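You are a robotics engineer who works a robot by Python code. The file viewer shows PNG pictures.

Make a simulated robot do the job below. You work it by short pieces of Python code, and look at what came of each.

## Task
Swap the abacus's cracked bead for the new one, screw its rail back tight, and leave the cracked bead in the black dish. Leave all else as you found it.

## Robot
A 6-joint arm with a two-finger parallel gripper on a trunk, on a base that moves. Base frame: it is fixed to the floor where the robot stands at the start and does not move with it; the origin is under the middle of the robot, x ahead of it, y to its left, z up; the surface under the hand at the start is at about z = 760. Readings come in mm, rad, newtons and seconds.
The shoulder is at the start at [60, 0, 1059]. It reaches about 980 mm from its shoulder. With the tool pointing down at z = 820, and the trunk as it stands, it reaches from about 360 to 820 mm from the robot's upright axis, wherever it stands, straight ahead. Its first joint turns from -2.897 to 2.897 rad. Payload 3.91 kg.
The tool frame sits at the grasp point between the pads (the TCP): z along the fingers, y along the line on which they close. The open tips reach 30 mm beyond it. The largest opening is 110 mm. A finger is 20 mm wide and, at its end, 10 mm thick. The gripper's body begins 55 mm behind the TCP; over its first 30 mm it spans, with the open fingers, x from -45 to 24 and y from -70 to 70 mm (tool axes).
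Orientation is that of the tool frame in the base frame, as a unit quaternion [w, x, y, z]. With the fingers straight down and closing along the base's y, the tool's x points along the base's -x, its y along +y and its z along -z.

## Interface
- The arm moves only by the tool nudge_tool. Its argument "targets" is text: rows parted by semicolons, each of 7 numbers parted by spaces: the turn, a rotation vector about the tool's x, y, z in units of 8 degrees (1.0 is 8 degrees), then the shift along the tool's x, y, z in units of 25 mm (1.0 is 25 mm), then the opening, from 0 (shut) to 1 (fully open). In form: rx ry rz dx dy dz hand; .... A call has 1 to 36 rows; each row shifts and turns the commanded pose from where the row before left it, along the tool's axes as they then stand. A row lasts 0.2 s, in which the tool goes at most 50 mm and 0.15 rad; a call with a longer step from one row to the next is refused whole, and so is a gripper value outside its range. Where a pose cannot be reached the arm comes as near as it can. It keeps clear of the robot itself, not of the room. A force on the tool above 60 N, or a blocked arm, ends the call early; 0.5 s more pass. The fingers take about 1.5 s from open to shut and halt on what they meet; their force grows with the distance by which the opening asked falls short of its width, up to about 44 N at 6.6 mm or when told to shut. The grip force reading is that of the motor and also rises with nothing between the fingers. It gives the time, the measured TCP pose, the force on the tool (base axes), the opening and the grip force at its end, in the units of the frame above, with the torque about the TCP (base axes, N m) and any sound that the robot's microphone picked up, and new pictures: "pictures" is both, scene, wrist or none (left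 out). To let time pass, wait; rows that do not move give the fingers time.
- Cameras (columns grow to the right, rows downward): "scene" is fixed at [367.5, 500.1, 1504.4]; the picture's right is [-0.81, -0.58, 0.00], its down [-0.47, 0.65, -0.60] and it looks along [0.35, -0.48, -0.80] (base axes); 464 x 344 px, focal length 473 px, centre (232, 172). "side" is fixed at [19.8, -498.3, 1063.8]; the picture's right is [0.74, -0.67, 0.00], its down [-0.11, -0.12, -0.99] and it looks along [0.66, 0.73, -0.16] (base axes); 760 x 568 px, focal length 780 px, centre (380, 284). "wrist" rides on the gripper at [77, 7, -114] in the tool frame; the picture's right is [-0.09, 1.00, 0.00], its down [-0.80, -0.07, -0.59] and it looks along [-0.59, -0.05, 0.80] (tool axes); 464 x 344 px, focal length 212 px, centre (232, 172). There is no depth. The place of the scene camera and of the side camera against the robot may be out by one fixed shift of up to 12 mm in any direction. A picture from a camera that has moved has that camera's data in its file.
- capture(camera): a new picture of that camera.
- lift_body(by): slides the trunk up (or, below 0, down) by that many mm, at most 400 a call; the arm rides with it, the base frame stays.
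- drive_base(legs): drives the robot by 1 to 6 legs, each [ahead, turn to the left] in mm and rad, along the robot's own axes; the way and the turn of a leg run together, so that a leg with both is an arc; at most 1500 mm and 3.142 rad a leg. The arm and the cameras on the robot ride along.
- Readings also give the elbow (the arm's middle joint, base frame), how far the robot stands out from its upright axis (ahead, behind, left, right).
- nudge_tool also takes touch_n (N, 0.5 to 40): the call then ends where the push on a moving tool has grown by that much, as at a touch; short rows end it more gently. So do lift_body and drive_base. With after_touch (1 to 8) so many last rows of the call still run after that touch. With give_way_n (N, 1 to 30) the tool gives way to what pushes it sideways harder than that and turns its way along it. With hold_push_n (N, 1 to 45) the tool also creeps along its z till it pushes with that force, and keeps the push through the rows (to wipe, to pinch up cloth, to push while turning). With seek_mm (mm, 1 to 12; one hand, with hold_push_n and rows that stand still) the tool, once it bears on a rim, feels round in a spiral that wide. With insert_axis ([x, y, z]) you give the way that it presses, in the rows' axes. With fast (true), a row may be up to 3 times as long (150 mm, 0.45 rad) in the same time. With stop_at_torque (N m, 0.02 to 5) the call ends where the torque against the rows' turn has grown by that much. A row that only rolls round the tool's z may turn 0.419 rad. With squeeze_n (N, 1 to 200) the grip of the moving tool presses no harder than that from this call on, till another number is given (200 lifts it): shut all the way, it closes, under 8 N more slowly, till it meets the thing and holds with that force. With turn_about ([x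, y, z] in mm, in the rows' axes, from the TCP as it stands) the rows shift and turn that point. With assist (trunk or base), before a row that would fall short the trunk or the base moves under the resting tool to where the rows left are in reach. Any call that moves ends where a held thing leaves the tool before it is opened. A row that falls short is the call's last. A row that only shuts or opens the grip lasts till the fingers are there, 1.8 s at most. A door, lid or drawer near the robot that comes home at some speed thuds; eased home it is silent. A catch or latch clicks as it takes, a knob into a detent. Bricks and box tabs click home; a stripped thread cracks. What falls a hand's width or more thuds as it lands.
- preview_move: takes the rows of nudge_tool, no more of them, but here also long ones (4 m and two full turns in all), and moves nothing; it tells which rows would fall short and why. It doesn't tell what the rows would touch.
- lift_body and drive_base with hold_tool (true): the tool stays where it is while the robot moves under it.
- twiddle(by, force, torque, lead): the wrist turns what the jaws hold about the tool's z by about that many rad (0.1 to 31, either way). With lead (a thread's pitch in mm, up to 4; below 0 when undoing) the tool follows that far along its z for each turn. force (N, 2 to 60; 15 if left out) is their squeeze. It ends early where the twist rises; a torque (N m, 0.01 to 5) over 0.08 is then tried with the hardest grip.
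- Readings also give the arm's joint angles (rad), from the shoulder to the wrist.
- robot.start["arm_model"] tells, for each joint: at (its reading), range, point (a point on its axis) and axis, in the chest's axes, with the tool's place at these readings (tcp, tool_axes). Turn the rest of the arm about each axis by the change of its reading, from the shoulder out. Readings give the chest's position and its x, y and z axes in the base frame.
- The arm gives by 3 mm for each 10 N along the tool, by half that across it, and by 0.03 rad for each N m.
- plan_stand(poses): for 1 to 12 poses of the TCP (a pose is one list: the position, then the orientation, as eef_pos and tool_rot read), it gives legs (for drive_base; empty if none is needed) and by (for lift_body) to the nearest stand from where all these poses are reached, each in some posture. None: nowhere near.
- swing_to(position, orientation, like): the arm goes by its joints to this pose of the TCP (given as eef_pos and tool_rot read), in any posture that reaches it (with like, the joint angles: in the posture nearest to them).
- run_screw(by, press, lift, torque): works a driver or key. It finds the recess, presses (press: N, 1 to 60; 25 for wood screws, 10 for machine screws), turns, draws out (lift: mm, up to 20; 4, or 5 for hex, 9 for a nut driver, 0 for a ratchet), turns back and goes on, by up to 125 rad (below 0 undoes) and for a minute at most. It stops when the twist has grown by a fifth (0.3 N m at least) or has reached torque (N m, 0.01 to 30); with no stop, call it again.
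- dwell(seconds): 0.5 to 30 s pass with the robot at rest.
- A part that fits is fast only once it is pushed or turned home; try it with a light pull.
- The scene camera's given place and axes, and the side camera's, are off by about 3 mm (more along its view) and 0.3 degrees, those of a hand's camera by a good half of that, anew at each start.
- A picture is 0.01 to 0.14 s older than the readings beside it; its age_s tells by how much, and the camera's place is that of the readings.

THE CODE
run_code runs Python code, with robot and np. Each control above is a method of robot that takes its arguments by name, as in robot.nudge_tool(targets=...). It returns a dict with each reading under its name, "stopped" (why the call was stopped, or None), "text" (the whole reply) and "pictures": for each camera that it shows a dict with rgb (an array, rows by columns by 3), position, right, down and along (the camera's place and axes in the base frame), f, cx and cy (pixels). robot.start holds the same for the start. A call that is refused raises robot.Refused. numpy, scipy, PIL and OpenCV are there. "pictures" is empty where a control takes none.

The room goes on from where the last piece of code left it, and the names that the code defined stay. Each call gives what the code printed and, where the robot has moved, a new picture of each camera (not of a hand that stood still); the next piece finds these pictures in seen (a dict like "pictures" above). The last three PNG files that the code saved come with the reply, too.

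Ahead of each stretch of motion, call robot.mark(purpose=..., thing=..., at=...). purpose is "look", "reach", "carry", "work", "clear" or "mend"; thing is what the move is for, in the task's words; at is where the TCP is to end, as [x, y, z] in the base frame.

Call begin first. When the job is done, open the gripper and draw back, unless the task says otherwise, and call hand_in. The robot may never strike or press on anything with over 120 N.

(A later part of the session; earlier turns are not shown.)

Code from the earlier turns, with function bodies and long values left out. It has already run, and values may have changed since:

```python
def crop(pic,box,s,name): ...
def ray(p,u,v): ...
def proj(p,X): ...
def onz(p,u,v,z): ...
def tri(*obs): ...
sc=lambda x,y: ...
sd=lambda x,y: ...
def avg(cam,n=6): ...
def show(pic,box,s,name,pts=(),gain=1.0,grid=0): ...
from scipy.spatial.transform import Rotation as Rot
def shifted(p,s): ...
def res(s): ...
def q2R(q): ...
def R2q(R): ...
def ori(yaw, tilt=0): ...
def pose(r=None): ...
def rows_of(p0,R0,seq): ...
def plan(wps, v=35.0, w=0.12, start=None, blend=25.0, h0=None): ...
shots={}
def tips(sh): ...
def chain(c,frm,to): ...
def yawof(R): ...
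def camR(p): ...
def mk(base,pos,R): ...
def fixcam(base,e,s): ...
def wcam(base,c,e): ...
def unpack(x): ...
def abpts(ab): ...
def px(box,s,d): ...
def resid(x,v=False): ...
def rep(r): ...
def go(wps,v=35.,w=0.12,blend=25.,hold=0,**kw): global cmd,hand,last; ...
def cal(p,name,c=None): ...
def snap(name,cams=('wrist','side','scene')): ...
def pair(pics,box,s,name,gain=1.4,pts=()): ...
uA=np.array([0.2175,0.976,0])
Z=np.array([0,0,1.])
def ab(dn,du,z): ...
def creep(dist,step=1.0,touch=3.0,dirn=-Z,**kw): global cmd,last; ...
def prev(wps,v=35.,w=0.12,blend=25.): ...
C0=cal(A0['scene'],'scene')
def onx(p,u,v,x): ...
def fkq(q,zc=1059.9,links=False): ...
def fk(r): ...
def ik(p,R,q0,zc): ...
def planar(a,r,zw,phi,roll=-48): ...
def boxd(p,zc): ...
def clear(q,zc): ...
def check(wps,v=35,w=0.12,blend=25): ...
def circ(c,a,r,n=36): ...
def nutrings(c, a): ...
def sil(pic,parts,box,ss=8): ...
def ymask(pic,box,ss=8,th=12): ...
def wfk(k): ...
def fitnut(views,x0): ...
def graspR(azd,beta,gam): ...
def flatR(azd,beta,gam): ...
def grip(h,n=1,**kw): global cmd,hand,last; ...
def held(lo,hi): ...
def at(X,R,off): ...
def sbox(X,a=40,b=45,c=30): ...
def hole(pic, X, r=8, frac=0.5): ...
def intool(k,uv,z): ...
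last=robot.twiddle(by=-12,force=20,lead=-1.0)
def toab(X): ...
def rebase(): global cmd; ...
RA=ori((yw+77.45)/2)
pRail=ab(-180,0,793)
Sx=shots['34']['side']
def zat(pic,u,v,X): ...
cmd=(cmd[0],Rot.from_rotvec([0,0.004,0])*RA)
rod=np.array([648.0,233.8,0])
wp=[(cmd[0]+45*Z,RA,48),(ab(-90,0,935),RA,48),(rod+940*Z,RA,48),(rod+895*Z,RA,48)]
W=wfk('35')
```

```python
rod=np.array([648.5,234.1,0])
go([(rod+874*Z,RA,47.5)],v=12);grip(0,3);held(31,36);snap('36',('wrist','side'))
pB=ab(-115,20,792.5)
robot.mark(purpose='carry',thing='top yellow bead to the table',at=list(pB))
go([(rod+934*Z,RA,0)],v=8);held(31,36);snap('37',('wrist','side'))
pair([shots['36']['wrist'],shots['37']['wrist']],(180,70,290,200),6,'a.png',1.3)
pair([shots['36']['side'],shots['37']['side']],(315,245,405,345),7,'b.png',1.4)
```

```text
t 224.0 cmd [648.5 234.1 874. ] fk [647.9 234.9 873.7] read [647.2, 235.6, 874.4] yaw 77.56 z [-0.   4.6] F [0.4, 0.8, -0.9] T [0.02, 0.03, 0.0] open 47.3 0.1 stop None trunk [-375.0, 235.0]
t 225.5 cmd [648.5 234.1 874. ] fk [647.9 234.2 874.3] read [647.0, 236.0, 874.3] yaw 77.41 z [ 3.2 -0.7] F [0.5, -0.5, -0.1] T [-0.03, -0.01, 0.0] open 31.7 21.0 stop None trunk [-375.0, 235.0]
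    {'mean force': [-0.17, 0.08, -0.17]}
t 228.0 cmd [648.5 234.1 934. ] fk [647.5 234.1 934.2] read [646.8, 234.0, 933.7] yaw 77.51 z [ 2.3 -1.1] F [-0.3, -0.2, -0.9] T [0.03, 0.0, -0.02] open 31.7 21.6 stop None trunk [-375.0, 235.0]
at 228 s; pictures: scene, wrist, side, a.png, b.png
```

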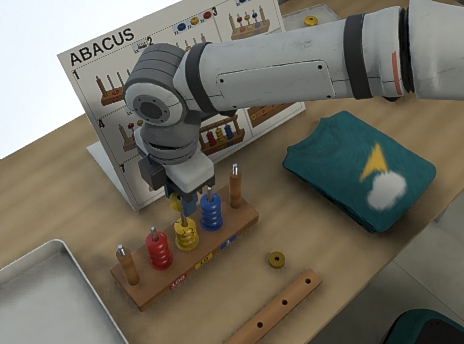

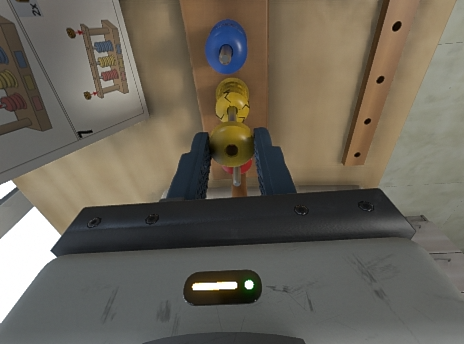

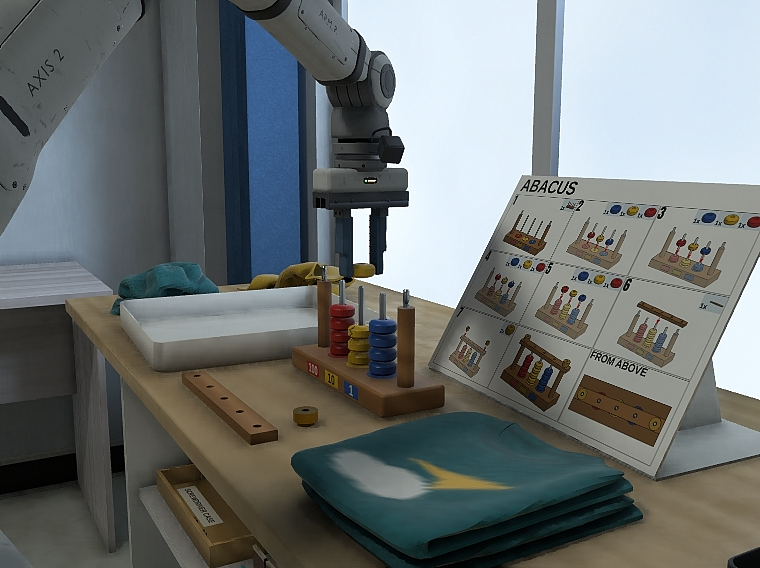

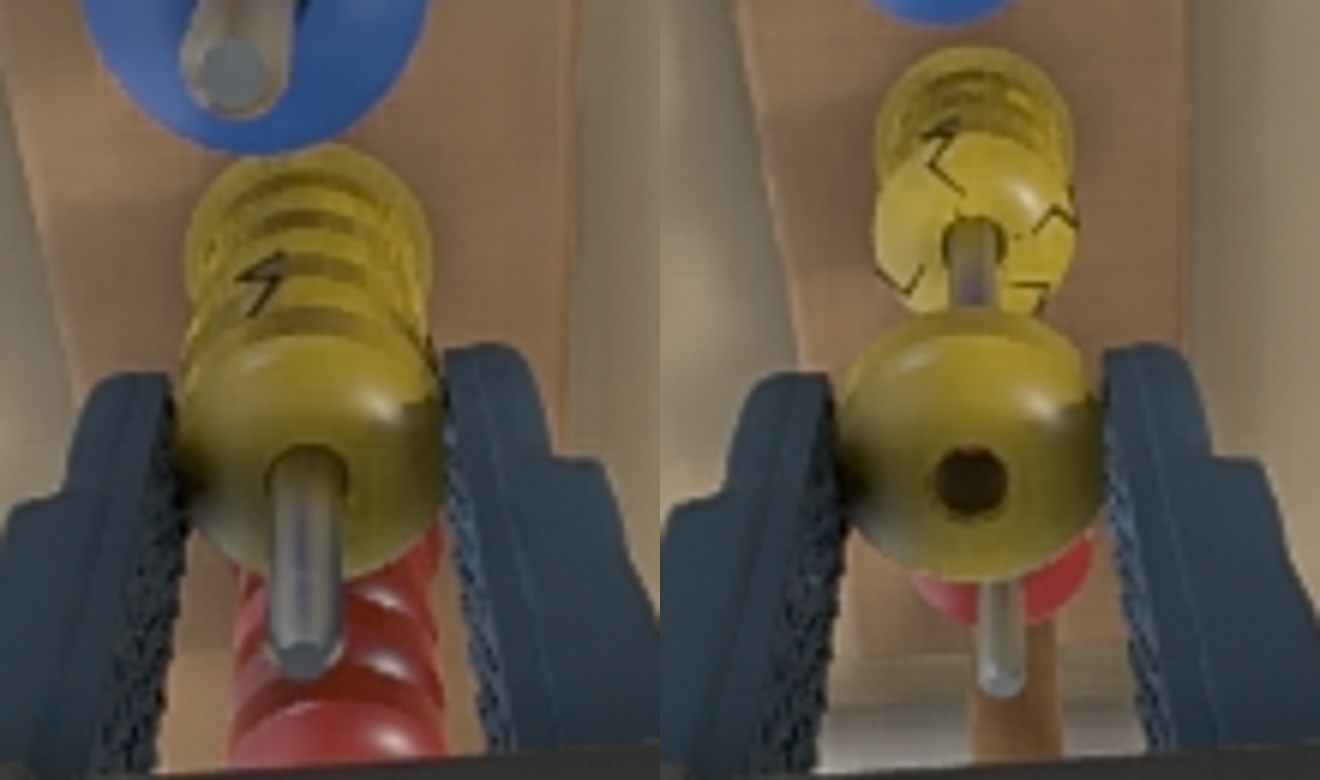

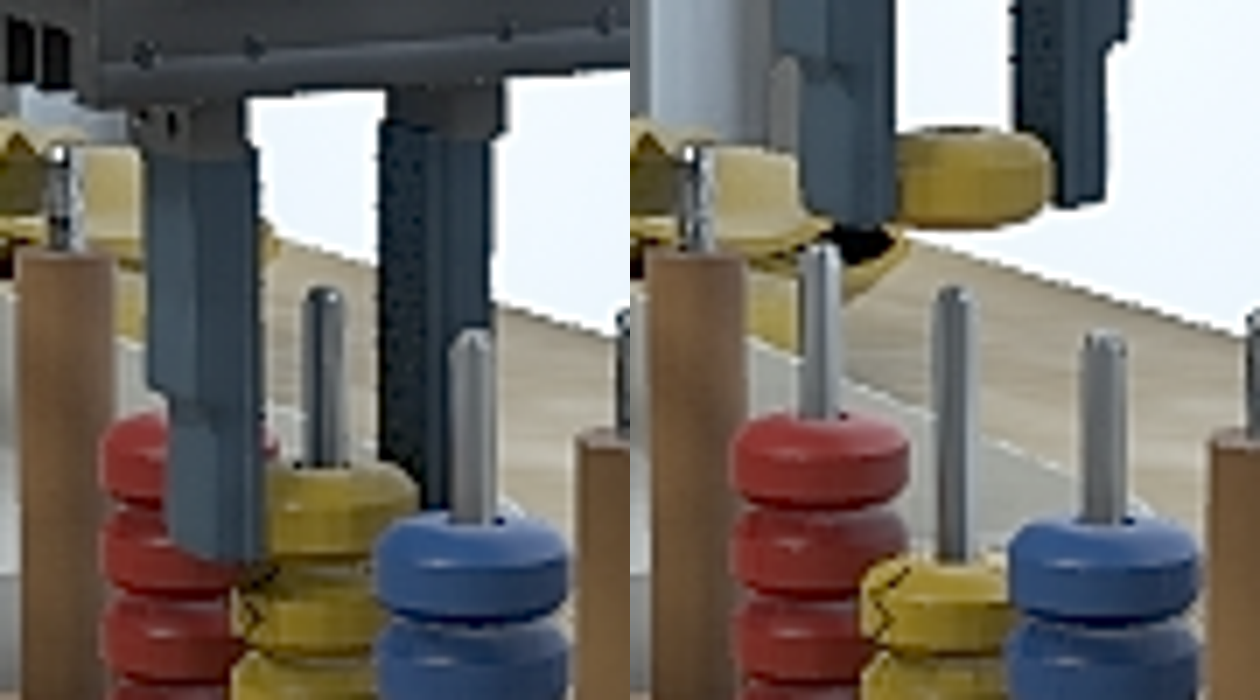

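```python
def setdown(dist=8,step=0.7,touch=2.5):
    global cmd
    c=cmd;creep(dist,step,touch)
    if last['stopped']: cmd=(np.r_[c[0][:2],fk(last)[0][2]],c[1])
    assert last['stopped'] and 'force on the tool changed' in last['stopped'],'no touch'
wp=[(ab(-50,8,935),RA,0),(pB+105*Z,RA,0),(pB+3*Z,RA,0)]
go(wp,v=25,blend=18);held(30,34);setdown();parkB=cmd
robot.mark(purpose='clear',thing='top yellow bead',at=list(cmd[0]+40*Z))
grip(46);snap('38')
robot.mark(purpose='reach',thing='cracked bead',at=list(rod+856.6*Z))
go([(cmd[0]+70*Z,RA,46),(ab(-75,12,936),RA,46),(rod+940*Z,RA,46),(rod+880*Z,RA,46)],blend=14);snap('39')
W=wfk('39');show(W,(170,60,300,200),6,'b.png',[rod+891*Z,rod+891*Z-54*uA]+list(circ(rod+837*Z,Z,16,18)),1.3)
pair([shots['38']['side'],shots['39']['side']],(200,225,430,445),3.5,'a.png',1.3)
```

```text
t 230.8 cmd [539.  279.  795.5] fk [538.3 278.8 794.7] read [538.1, 279.1, 794.4] yaw 77.54 z [ 0.8 -2. ] F [-0.5, 0.0, -0.3] T [0.0, -0.03, 0.0] open 31.7 21.9 stop None trunk [-375.0, 235.0]
t 232.7 cmd [539.2 279.5 792.5] fk [539.2 279.5 792.5] read [539.4, 280.2, 792.7] yaw 77.50 z [ 2.2 -0.4] F [-0.5, 0.0, 0.2] T [-0.01, 0.01, -0.02] open 31.7 21.3 stop stopped in row 7: the force on the tool changed by as much as was asked; the commanded pose now lies on the row's line, as far along as the tool got trunk [-375.0, 235.0]
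    {'stopped in row 7': "the force on the tool changed by as much as was asked; the commanded pose now lies on the row's line, as far along as the tool got"}
t 233.2 cmd [539.  279.  792.5] fk [538.7 279.2 792.7] read [538.7, 280.3, 792.4] yaw 77.50 z [3.  0.1] F [0.2, -0.2, 0.1] T [-0.03, 0.01, -0.03] open 45.9 0.0 stop None trunk [-375.0, 235.0]
    {'mean force': [-0.03, -0.05, 0.54]}
t 235.8 cmd [648.5 234.1 880. ] fk [648.4 233.8 879.9] read [649.3, 233.0, 879.0] yaw 77.58 z [ 1.3 -1.4] F [-0.1, 0.3, -0.3] T [0.02, 0.01, 0.05] open 45.9 0.2 stop None trunk [-375.0, 235.0]
at 236 s; pictures: scene, wrist, side, b.png, a.png
```

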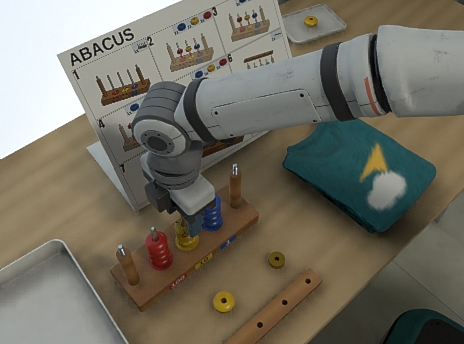

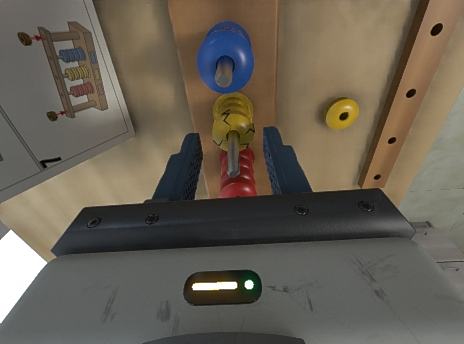

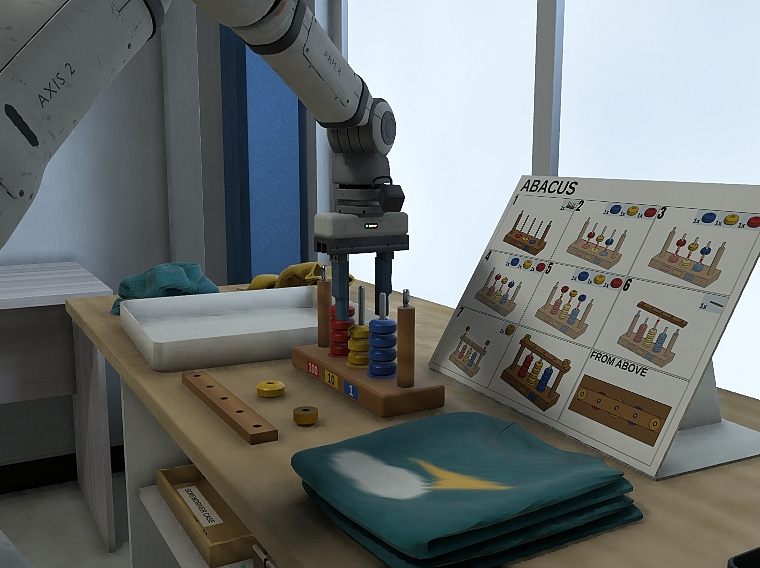

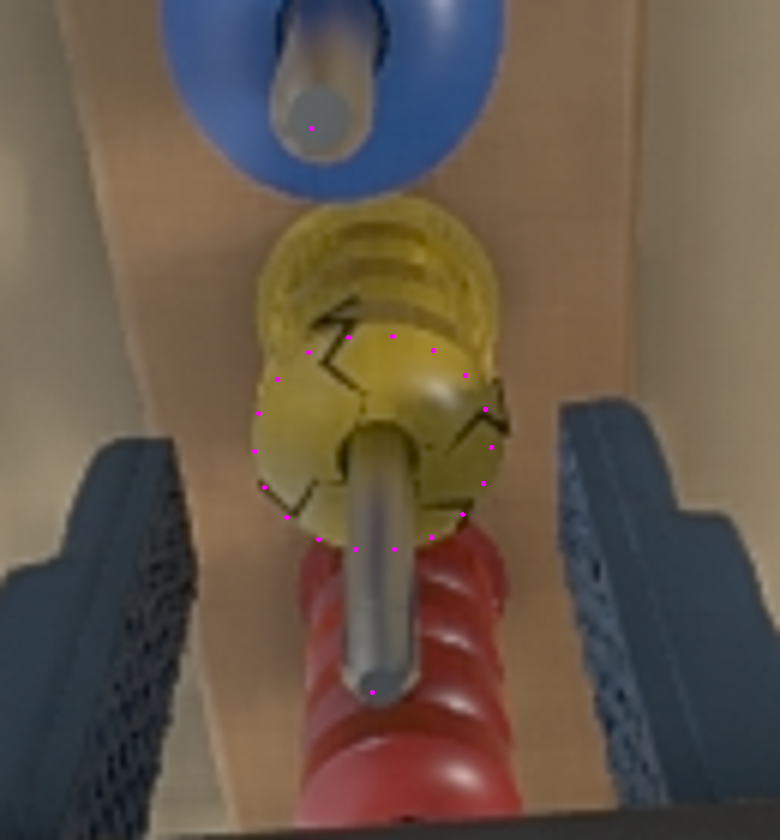

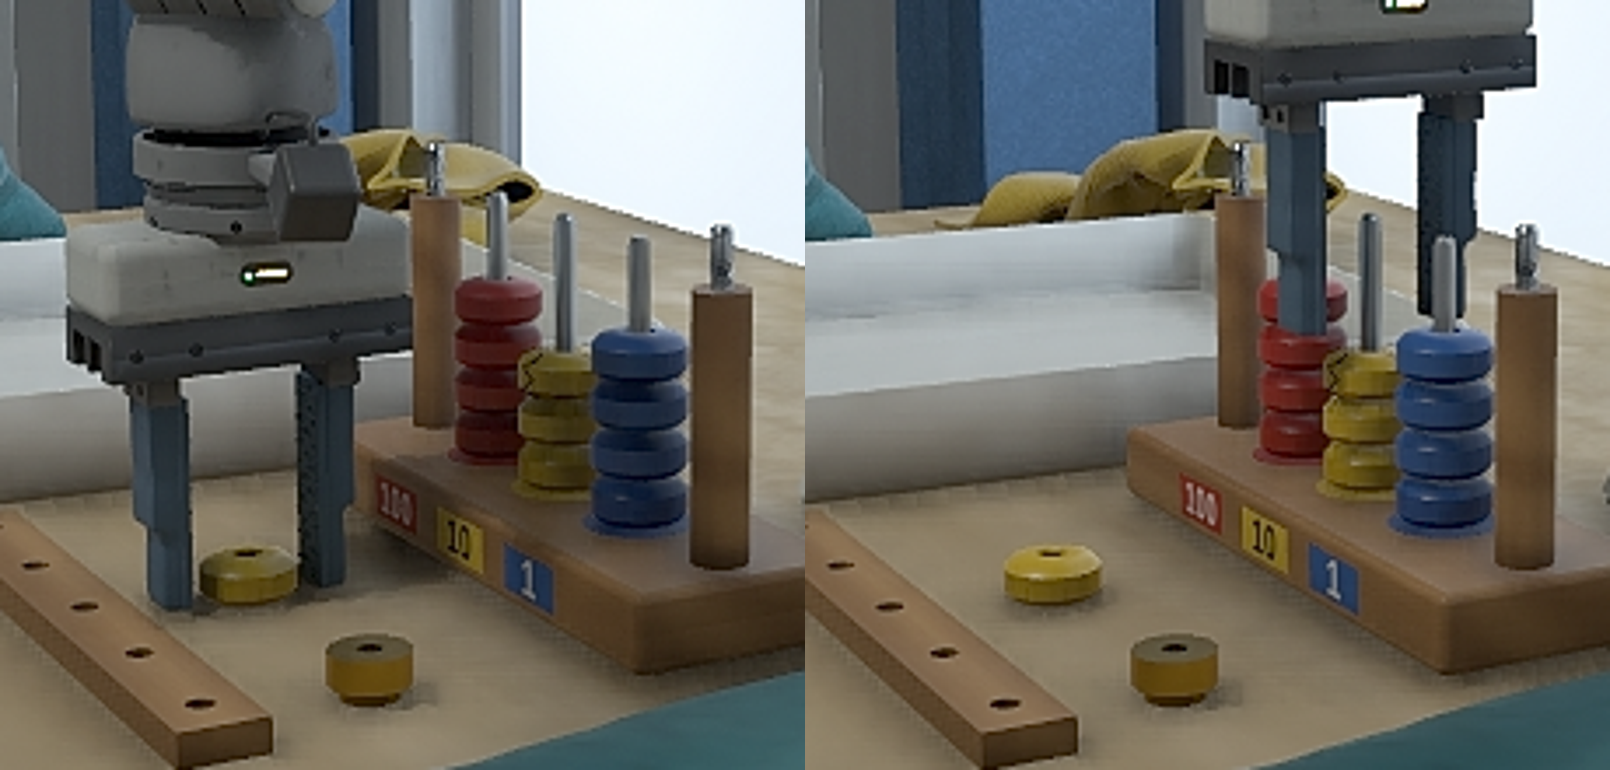

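```python
rod=np.array([647.9,233.9,0])
go([(rod+856.6*Z,RA,46)],v=12);grip(0,3);held(30,34)
pD=np.array([545,-377,796.])
robot.mark(purpose='carry',thing='cracked bead to the black dish',at=list(pD))
go([(rod+934*Z,RA,0)],v=9);held(30,34);snap('40',('wrist','side'))
wp=[(ab(-55,-10,936),RA,0),([520,20,910],ori(45),0),([520,-250,880],ori(0),0),(pD+55*Z,ori(-15),0),(pD+5*Z,ori(-15),0)]
assert prev(wp,v=32,blend=30);go(wp,v=32,blend=30);held(30,34)
setdown(11);snap('41')
show(shots['40']['wrist'],(180,60,290,190),6,'a.png',gain=1.3)
show(shots['41']['scene'],(260,0,464,130),5,'b.png',gain=1.5)
```

```text
t 237.1 cmd [647.9 233.9 856.6] fk [647.6 233.4 856.5] read [647.2, 233.0, 857.8] yaw 77.47 z [ 2.2 -1. ] F [-0.6, -0.6, -0.4] T [0.01, -0.02, -0.01] open 45.9 0.1 stop None trunk [-375.0, 235.0]
t 238.6 cmd [647.9 233.9 856.6] fk [648.1 233.6 856.3] read [647.7, 233.0, 858.2] yaw 77.59 z [ 1.3 -1.4] F [0.8, 0.1, 0.8] T [0.0, 0.02, 0.01] open 31.6 20.4 stop None trunk [-375.0, 235.0]
    {'mean force': [0.15, -0.03, 0.12]}
t 241.3 cmd [647.9 233.9 934. ] fk [646.8 233.1 934.7] read [645.5, 232.4, 934.6] yaw 77.46 z [ 0.4 -1.9] F [-0.5, 0.4, -0.1] T [0.01, 0.04, 0.0] open 31.6 20.4 stop None trunk [-375.0, 235.0]
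26 every row is in reach
t 246.8 cmd [ 545. -377.  801.] fk [ 542.9 -377.7  800.7] read [542.2, -378.1, 801.7] yaw -15.12 z [ 4.3 -0.4] F [-1.0, -0.1, -0.5] T [0.01, 0.04, -0.04] open 31.6 20.1 stop None trunk [-375.0, 235.0]
t 249.3 cmd [ 543.6 -376.7  796.4] fk [ 543.6 -376.7  796.4] read [543.4, -377.9, 797.1] yaw -15.00 z [2.8 0.8] F [-0.4, 0.4, 0.8] T [0.01, 0.01, 0.03] open 31.6 20.6 stop stopped in row 10: the force on the tool changed by as much as was asked; the commanded pose now lies on the row's line, as far along as the tool got trunk [-375.0, 235.0]
    {'stopped in row 10': "the force on the tool changed by as much as was asked; the commanded pose now lies on the row's line, as far along as the tool got"}
at 249 s; pictures: scene, wrist, side, a.png, b.png
```

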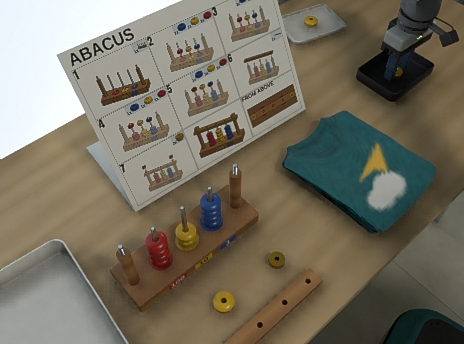

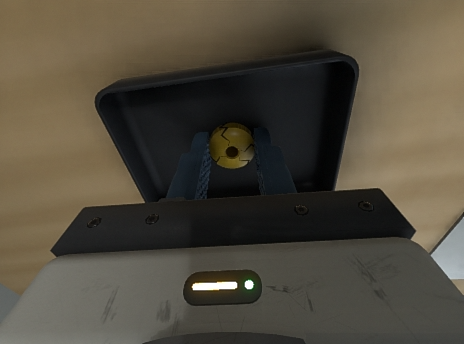

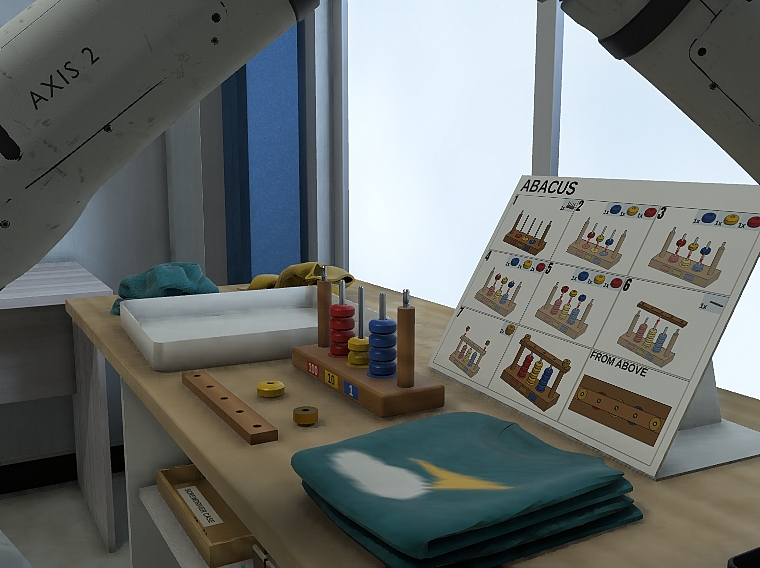

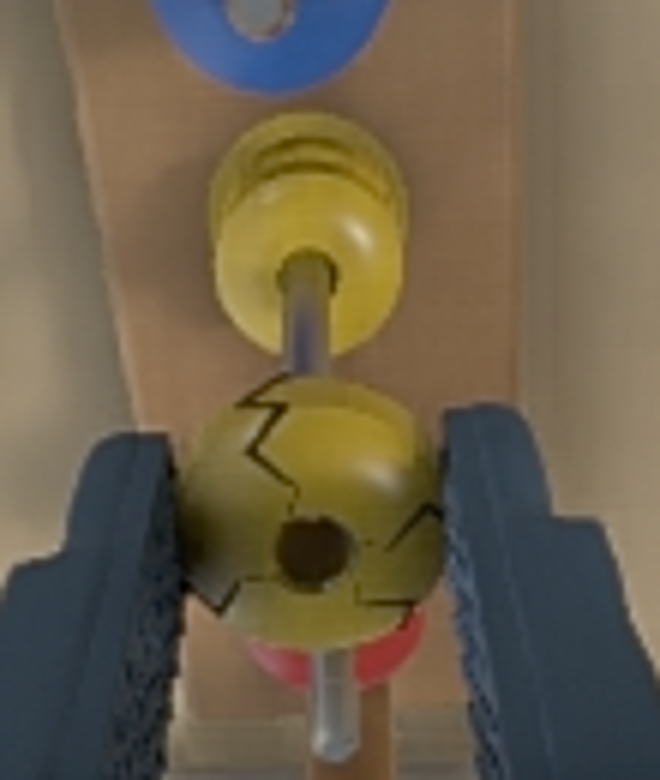

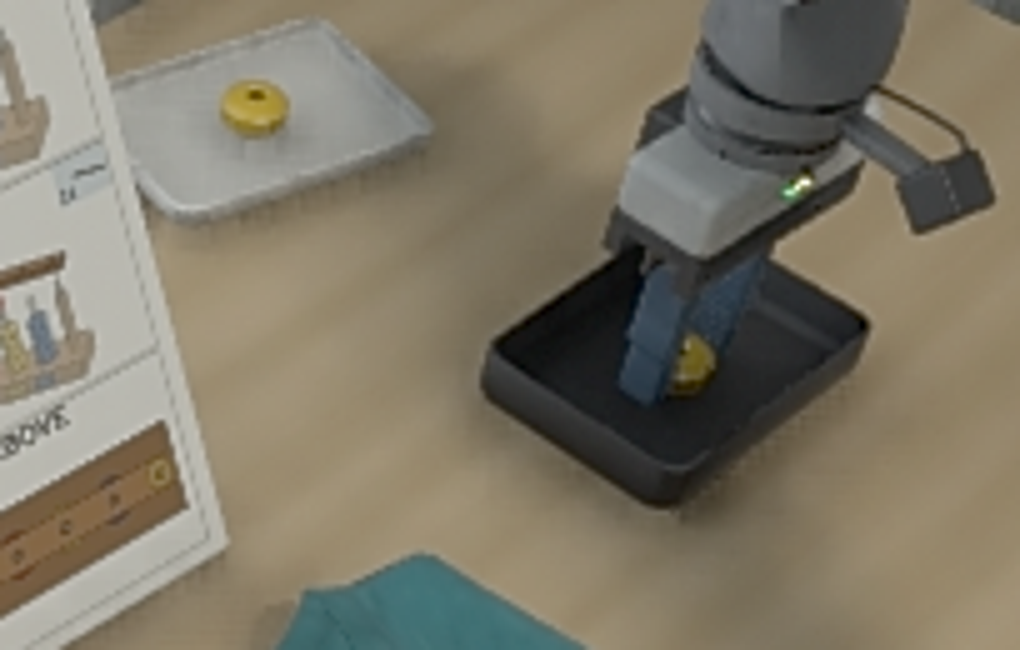

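```python
robot.mark(purpose='clear',thing='cracked bead',at=list(cmd[0]+45*Z))
grip(48)
cmd=(fk(last)[0],Rot.concatenate([cmd[1],fk(last)[1]]).mean())
nbd=onz(C0,311,19,781.4)-8.7*Z;print(nbd)
for t in (20,22,24,26):
    RN=ori(-30.5,t);p=at(nbd,RN,[1.5,0,26.5]);q=ik(p,RN,[.53,1.2,0,.6,0,1,0],last['chest position'][2]);print(t,q.round(2))
RN=ori(-30.5,24);offN=[1.5,0,26.5]
wp=[(cmd[0]+50*Z,ori(-17,2),48),(at(nbd+[-70,20,75],RN,offN),RN,48),(at(nbd+[-12,7,32],RN,offN),RN,48)]
assert prev(wp+[(at(nbd,RN,offN),RN,48)])
robot.mark(purpose='reach',thing='new bead',at=list(at(nbd,RN,offN)))
go(wp,v=30,blend=18);snap('42')
def beadrings(c,a=Z): return np.vstack([circ(c+4.2*a,a,16,18),circ(c+8.7*a,a,4.8,12)])
show(wfk('42'),(170,60,300,190),8,'a.png',beadrings(nbd),1.2)
show(shots['42']['scene'],(270,0,370,70),10,'b.png',tips(dict(pose=fk(last),open=48)),gain=1.4)
```

```text
t 249.8 cmd [ 545.  -377.   796.4] fk [ 544.1 -377.   795.8] read [543.5, -377.9, 796.8] yaw -15.00 z [2.8 0.8] F [0.5, 0.2, -0.6] T [0.0, 0.02, 0.02] open 47.7 0.2 stop None trunk [-375.0, 235.0]
    {'mean force': [-0.44, 0.29, 0.49]}
[ 792.54  -430.089  772.7  ]
20 [ 0.53  1.37  0.    0.31 -0.    1.11  0.  ]
22 [ 0.53  1.28  0.    0.5  -0.    0.98  0.  ]
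24 [ 0.53  1.23  0.    0.61 -0.    0.88  0.  ]
26 [ 0.53  1.19  0.    0.7  -0.    0.8   0.  ]
12 every row is in reach
t 252.8 cmd [ 772.4 -418.3  829.5] fk [ 772.4 -418.5  829.7] read [772.0, -418.1, 829.0] yaw -30.52 z [ 351.6 -204.2] F [-0.2, 0.7, 0.9] T [0.01, 0.02, 0.0] open 47.7 0.2 stop None trunk [-375.0, 235.0]
at 253 s; pictures: scene, wrist, side, a.png, b.png
```

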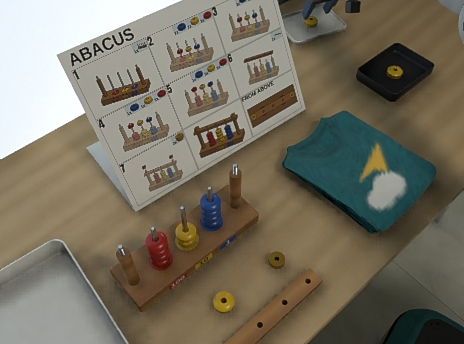

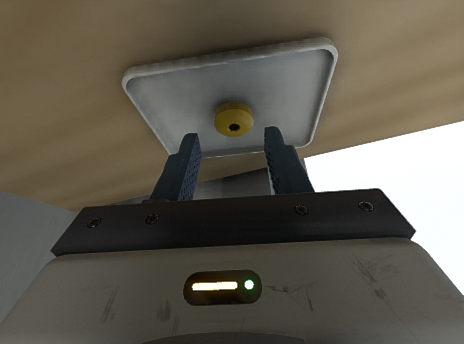

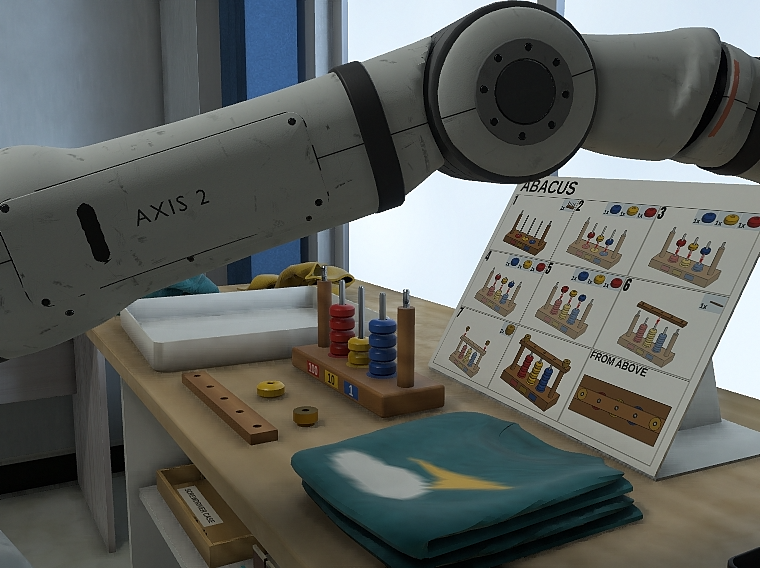

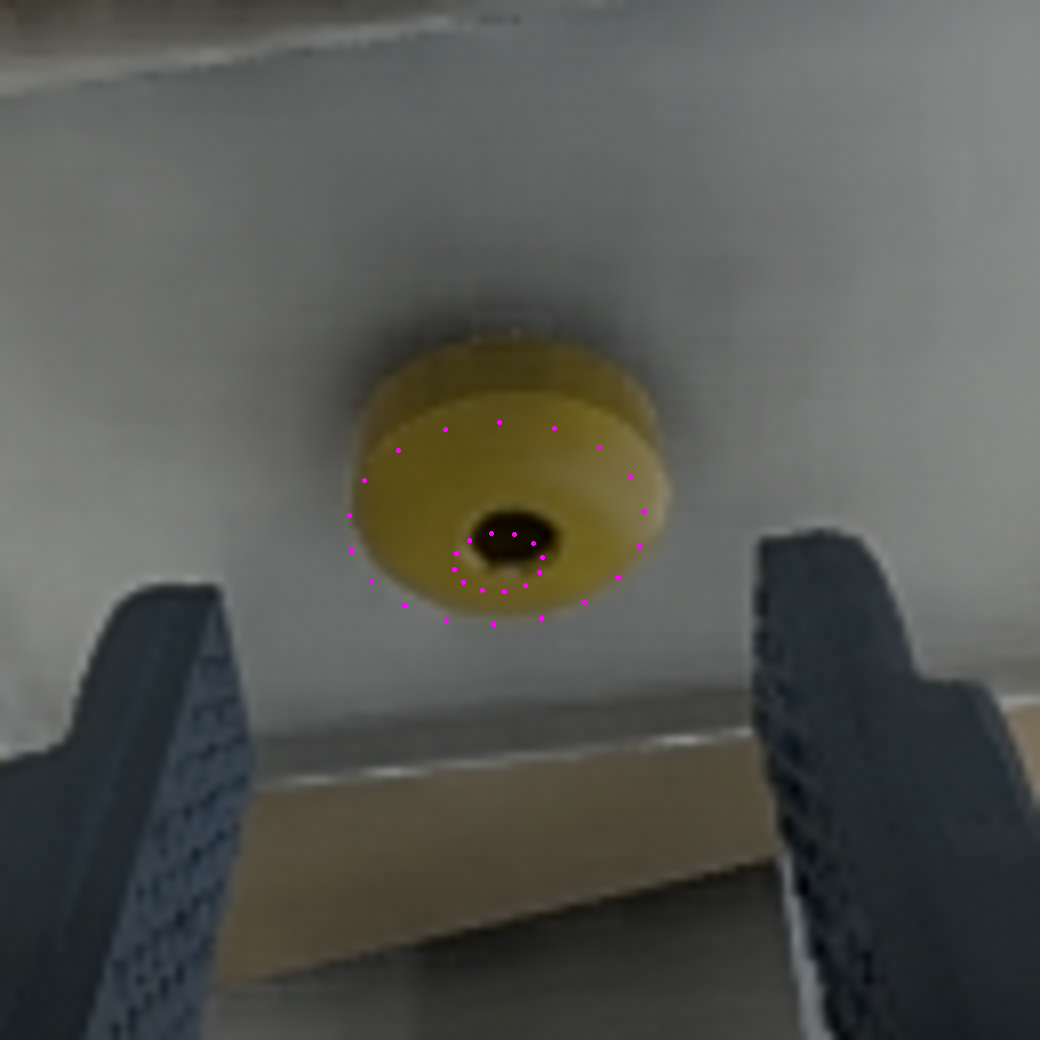

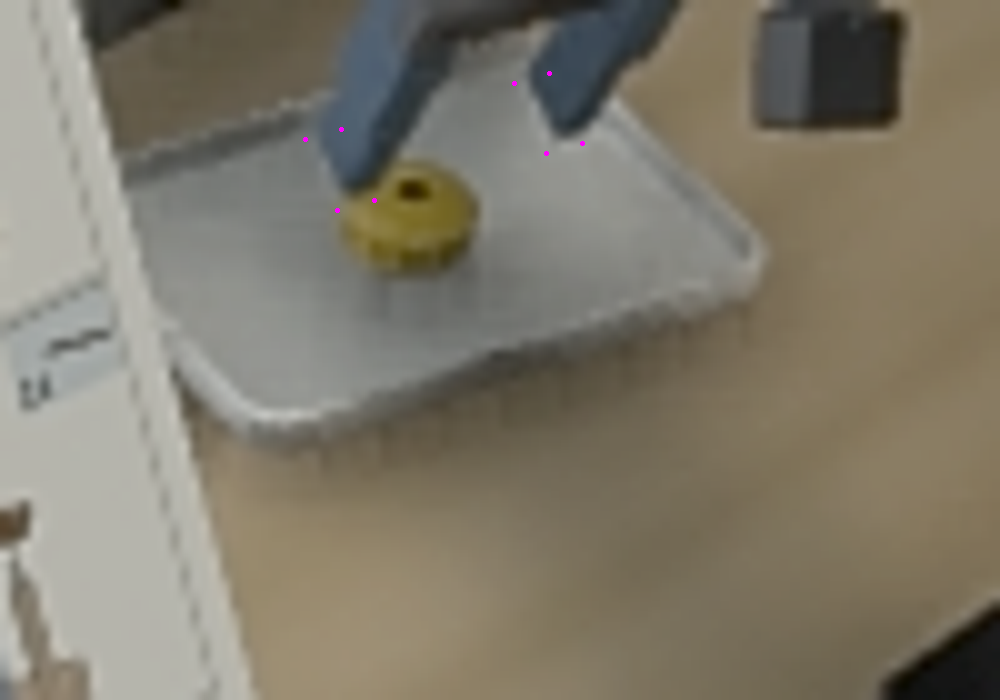

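```python
W=wfk('42');uv=hole(W,onz(W,234.2,127.2,781),9);print(uv)
print(tri((W,*uv),(shots['42']['scene'],311.2-1.7,18.9+1.3)))
for z in (779,781.4):print(onz(W,*uv,z))
```

```text
[234.243 127.293]
(array([ 795.9, -430. ,  776.1]), [0.4, 0.4])
[ 792.624 -427.988  779.   ]
[ 790.327 -426.527  781.4  ]
at 253 s; pictures: none, as the robot has not moved
```

```python
nbd=np.array([792.4,-427.9,770.8])
go([(at(nbd+1.0*Z,RN,offN),RN,48)],v=8,touch_n=4);snap('43')
W2=wfk('43');uv2=hole(W2,nbd+8.7*Z,9);print(uv2,tri((W,*uv),(W2,*uv2)),tri((shots['42']['wrist'],*uv),(shots['43']['wrist'],*uv2)))
show(W2,(170,80,300,200),8,'a.png',beadrings(nbd),1.2)
show(shots['43']['scene'],(280,0,350,50),14,'b.png',tips(dict(pose=fk(last),open=48))+[nbd+8.7*Z],gain=1.4)
```

```text
t 254.9 cmd [ 784.3 -423.1  796.6] fk [ 784.3 -424.5  799. ] read [784.5, -423.8, 798.2] yaw -30.62 z [ 354.1 -205.2] F [0.1, 0.2, -0.3] T [-0.01, -0.01, 0.01] open 47.7 0.0 stop None trunk [-375.0, 235.0]
[232.697 149.613] (array([ 782.1, -421.6,  789.8]), [0.3, 0.3]) (array([ 796.4, -430.3,  774.8]), [0.1, 0.1])
at 255 s; pictures: scene, wrist, side, a.png, b.png
```

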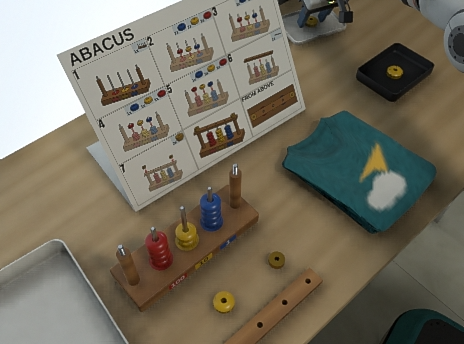

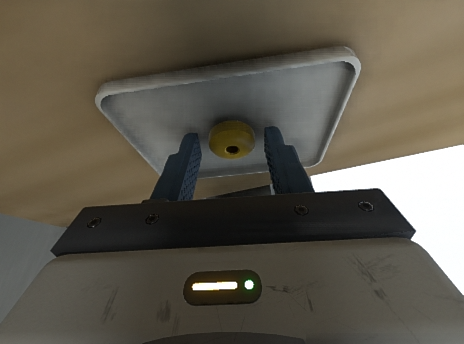

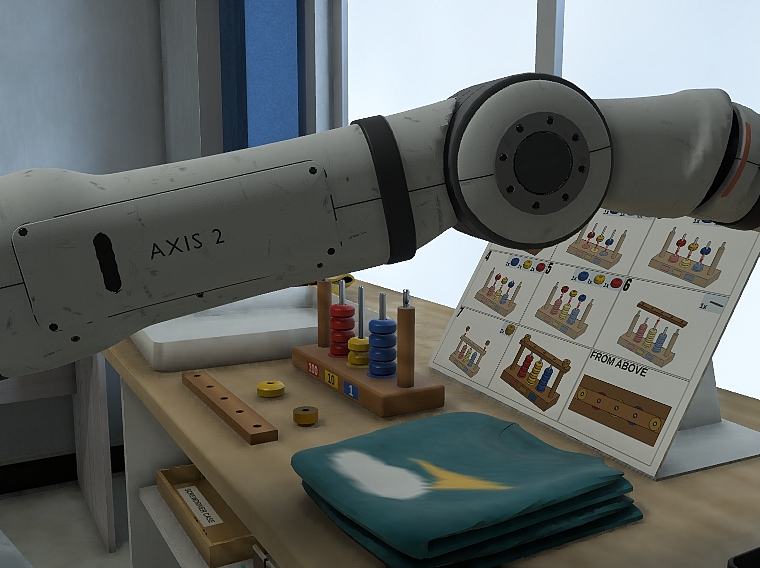

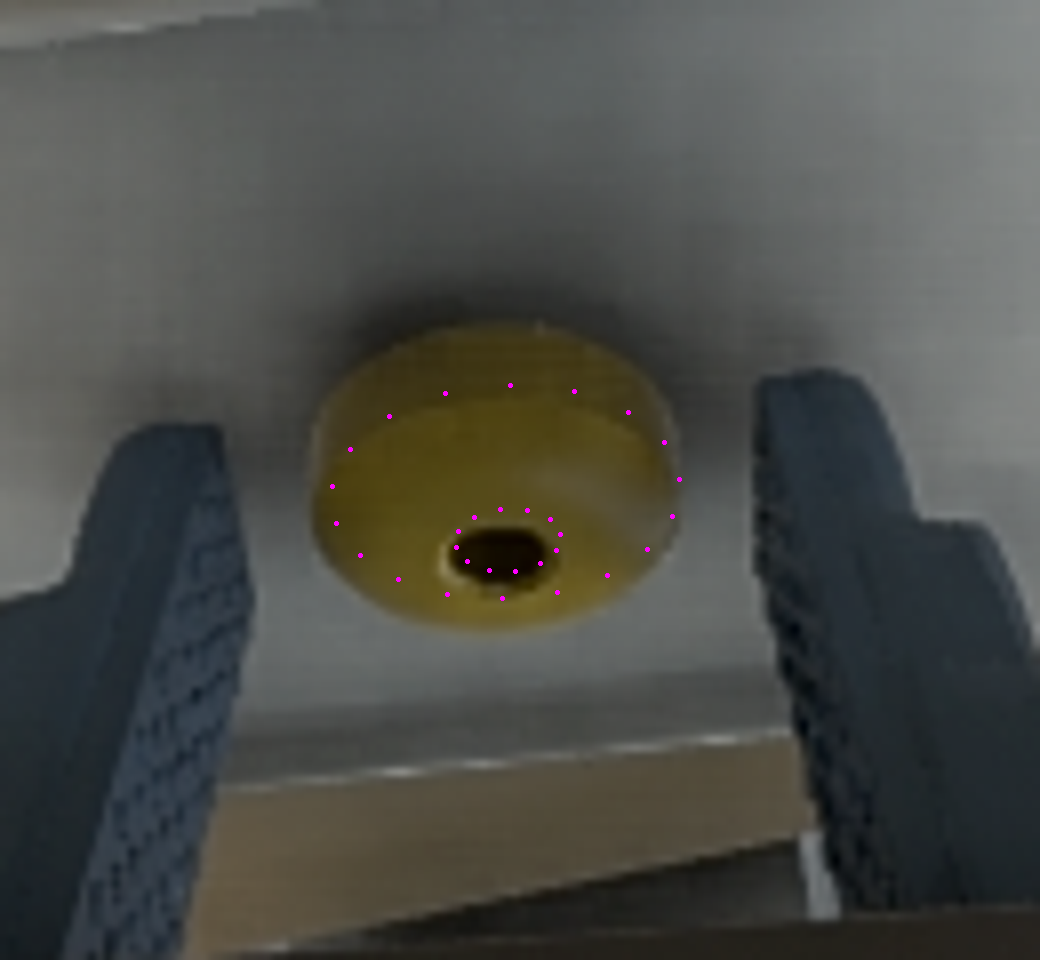

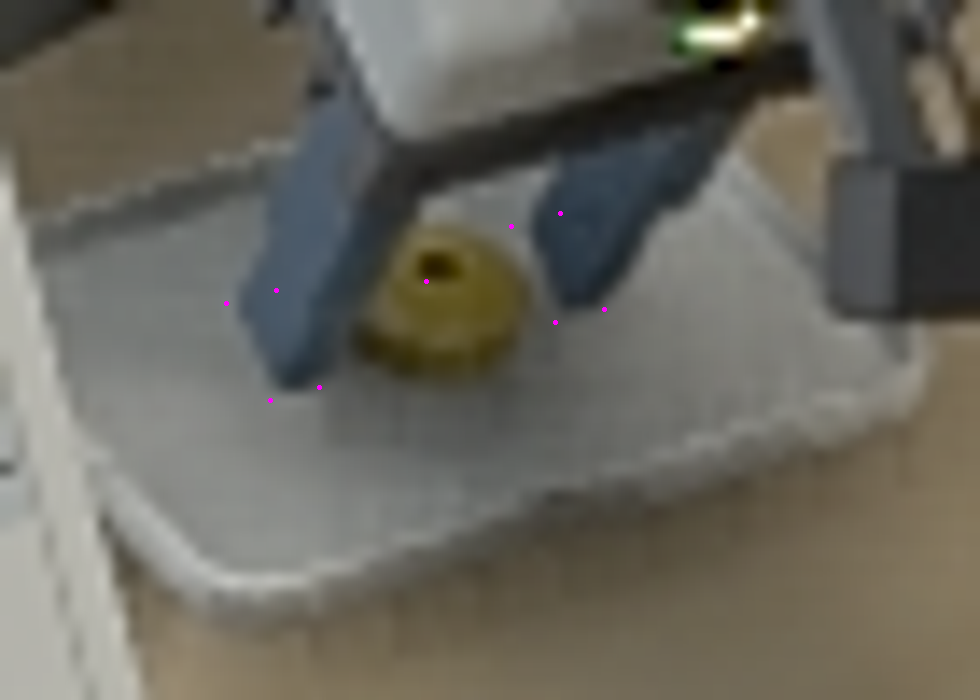

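```python
creep(2.2,0.7,3);grip(0,3);held(30,34);snap('44',('wrist',))
RI=ori(-12.55,24)
robot.mark(purpose='carry',thing='new bead onto the yellow rod',at=list(at(rod+833*Z,RI,offN)))
go([(cmd[0]+[-8,5,25],RN,0)],v=10);held(30,34);snap('45',('wrist',))
pair([shots['43']['wrist'],shots['44']['wrist'],shots['45']['wrist']],(190,105,280,195),6,'a.png',1.3)
```

```text
t 255.8 cmd [ 784.3 -423.1  794.4] fk [ 782.8 -423.6  795.2] read [783.4, -422.3, 795.3] yaw -30.57 z [ 351.8 -203.8] F [-0.1, -0.4, -0.3] T [0.0, 0.02, 0.03] open 47.7 0.2 stop None trunk [-375.0, 235.0]
t 257.1 cmd [ 784.3 -423.1  794.4] fk [ 782.8 -424.2  794.7] read [783.8, -422.6, 795.2] yaw -30.57 z [ 349.8 -205.4] F [-0.5, -0.1, 0.7] T [-0.01, 0.0, -0.01] open 33.0 20.4 stop None trunk [-375.0, 235.0]
    {'mean force': [0.06, -0.34, 0.71]}
t 258.5 cmd [ 776.3 -418.1  819.4] fk [ 776.  -418.2  820.9] read [774.9, -419.0, 820.8] yaw -30.46 z [ 352.6 -206. ] F [0.4, -0.2, 0.1] T [0.0, -0.03, 0.0] open 33.0 20.6 stop None trunk [-375.0, 235.0]
at 258 s; pictures: scene, wrist, side, a.png
```

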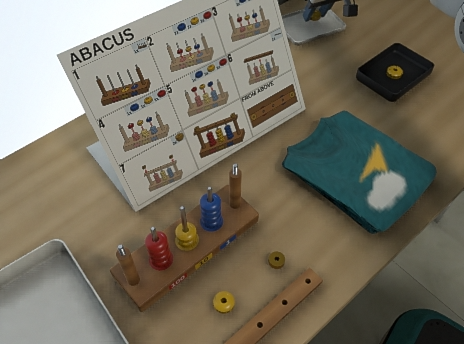

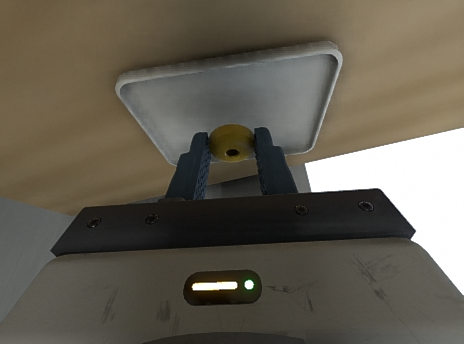

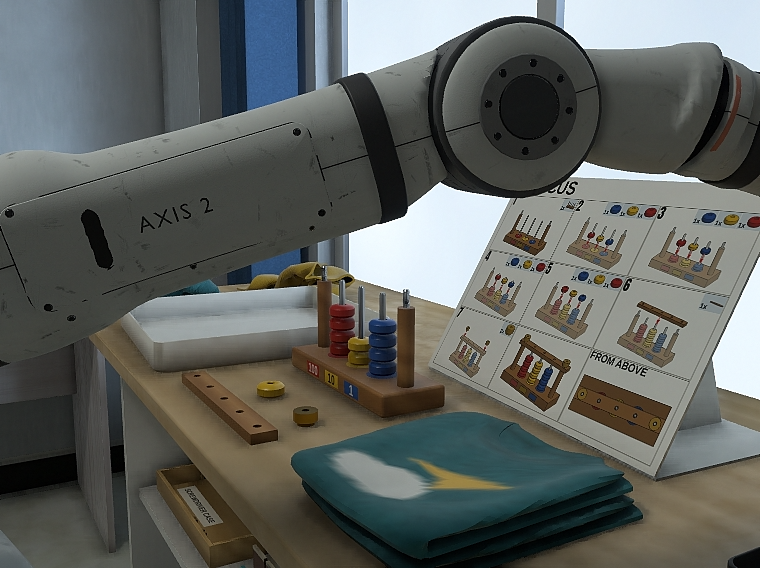

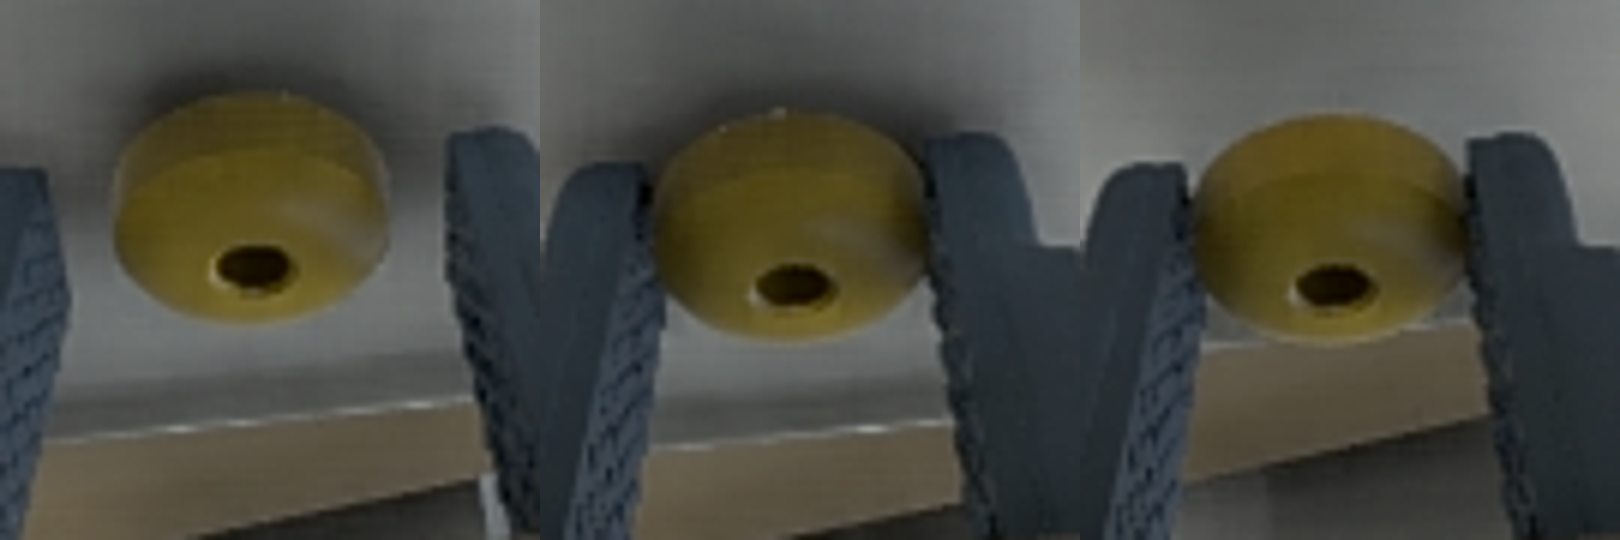

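```python
offN=[1.8,0,25.8]
RM=ori(-22,24)
wp=[([590,-330,880],ori(-28,24),0),([530,-50,925],RM,0),([565,190,940],RI,0),(at(rod+914*Z,RI,offN),RI,0),(at(rod+905*Z,RI,offN),RI,0)]
assert prev(wp,v=32,blend=20);go(wp,v=32,blend=20);held(30,34);snap('46')
def views3(k,X,pts,g=1.4):
    sh=shots[k];show(wfk(k),(170,70,300,200),7,'a.png',pts,g)
    show(sh['side'],sbox(X,35,35,35),13,'b.png',pts,g)
    uv=proj(sh['scene'],X).astype(int);show(sh['scene'],(uv[0]-28,uv[1]-28,uv[0]+28,uv[1]+28),16,'c.png',pts,g)
f_=fk(last);bc=f_[0]+f_[1].apply(offN);print(bc)
views3('46',rod+897*Z,np.vstack([circ(bc+4.2*Z,Z,16.8,18),[bc+8.7*Z,rod+891*Z,rod+824*Z,rod+891*Z+54*uA,rod+891*Z-54*uA]]))
```

```text
29 every row is in reach
t 264.7 cmd [639.3 235.8 929.3] fk [640.4 235.2 928.7] read [640.3, 234.6, 928.4] yaw -12.82 z [398.  -90.6] F [0.4, -0.3, -0.7] T [0.0, 0.02, 0.02] open 33.0 20.7 stop None trunk [-375.0, 235.0]
[649.088 233.267 904.421]
at 265 s; pictures: scene, wrist, side, a.png, b.png, c.png
```

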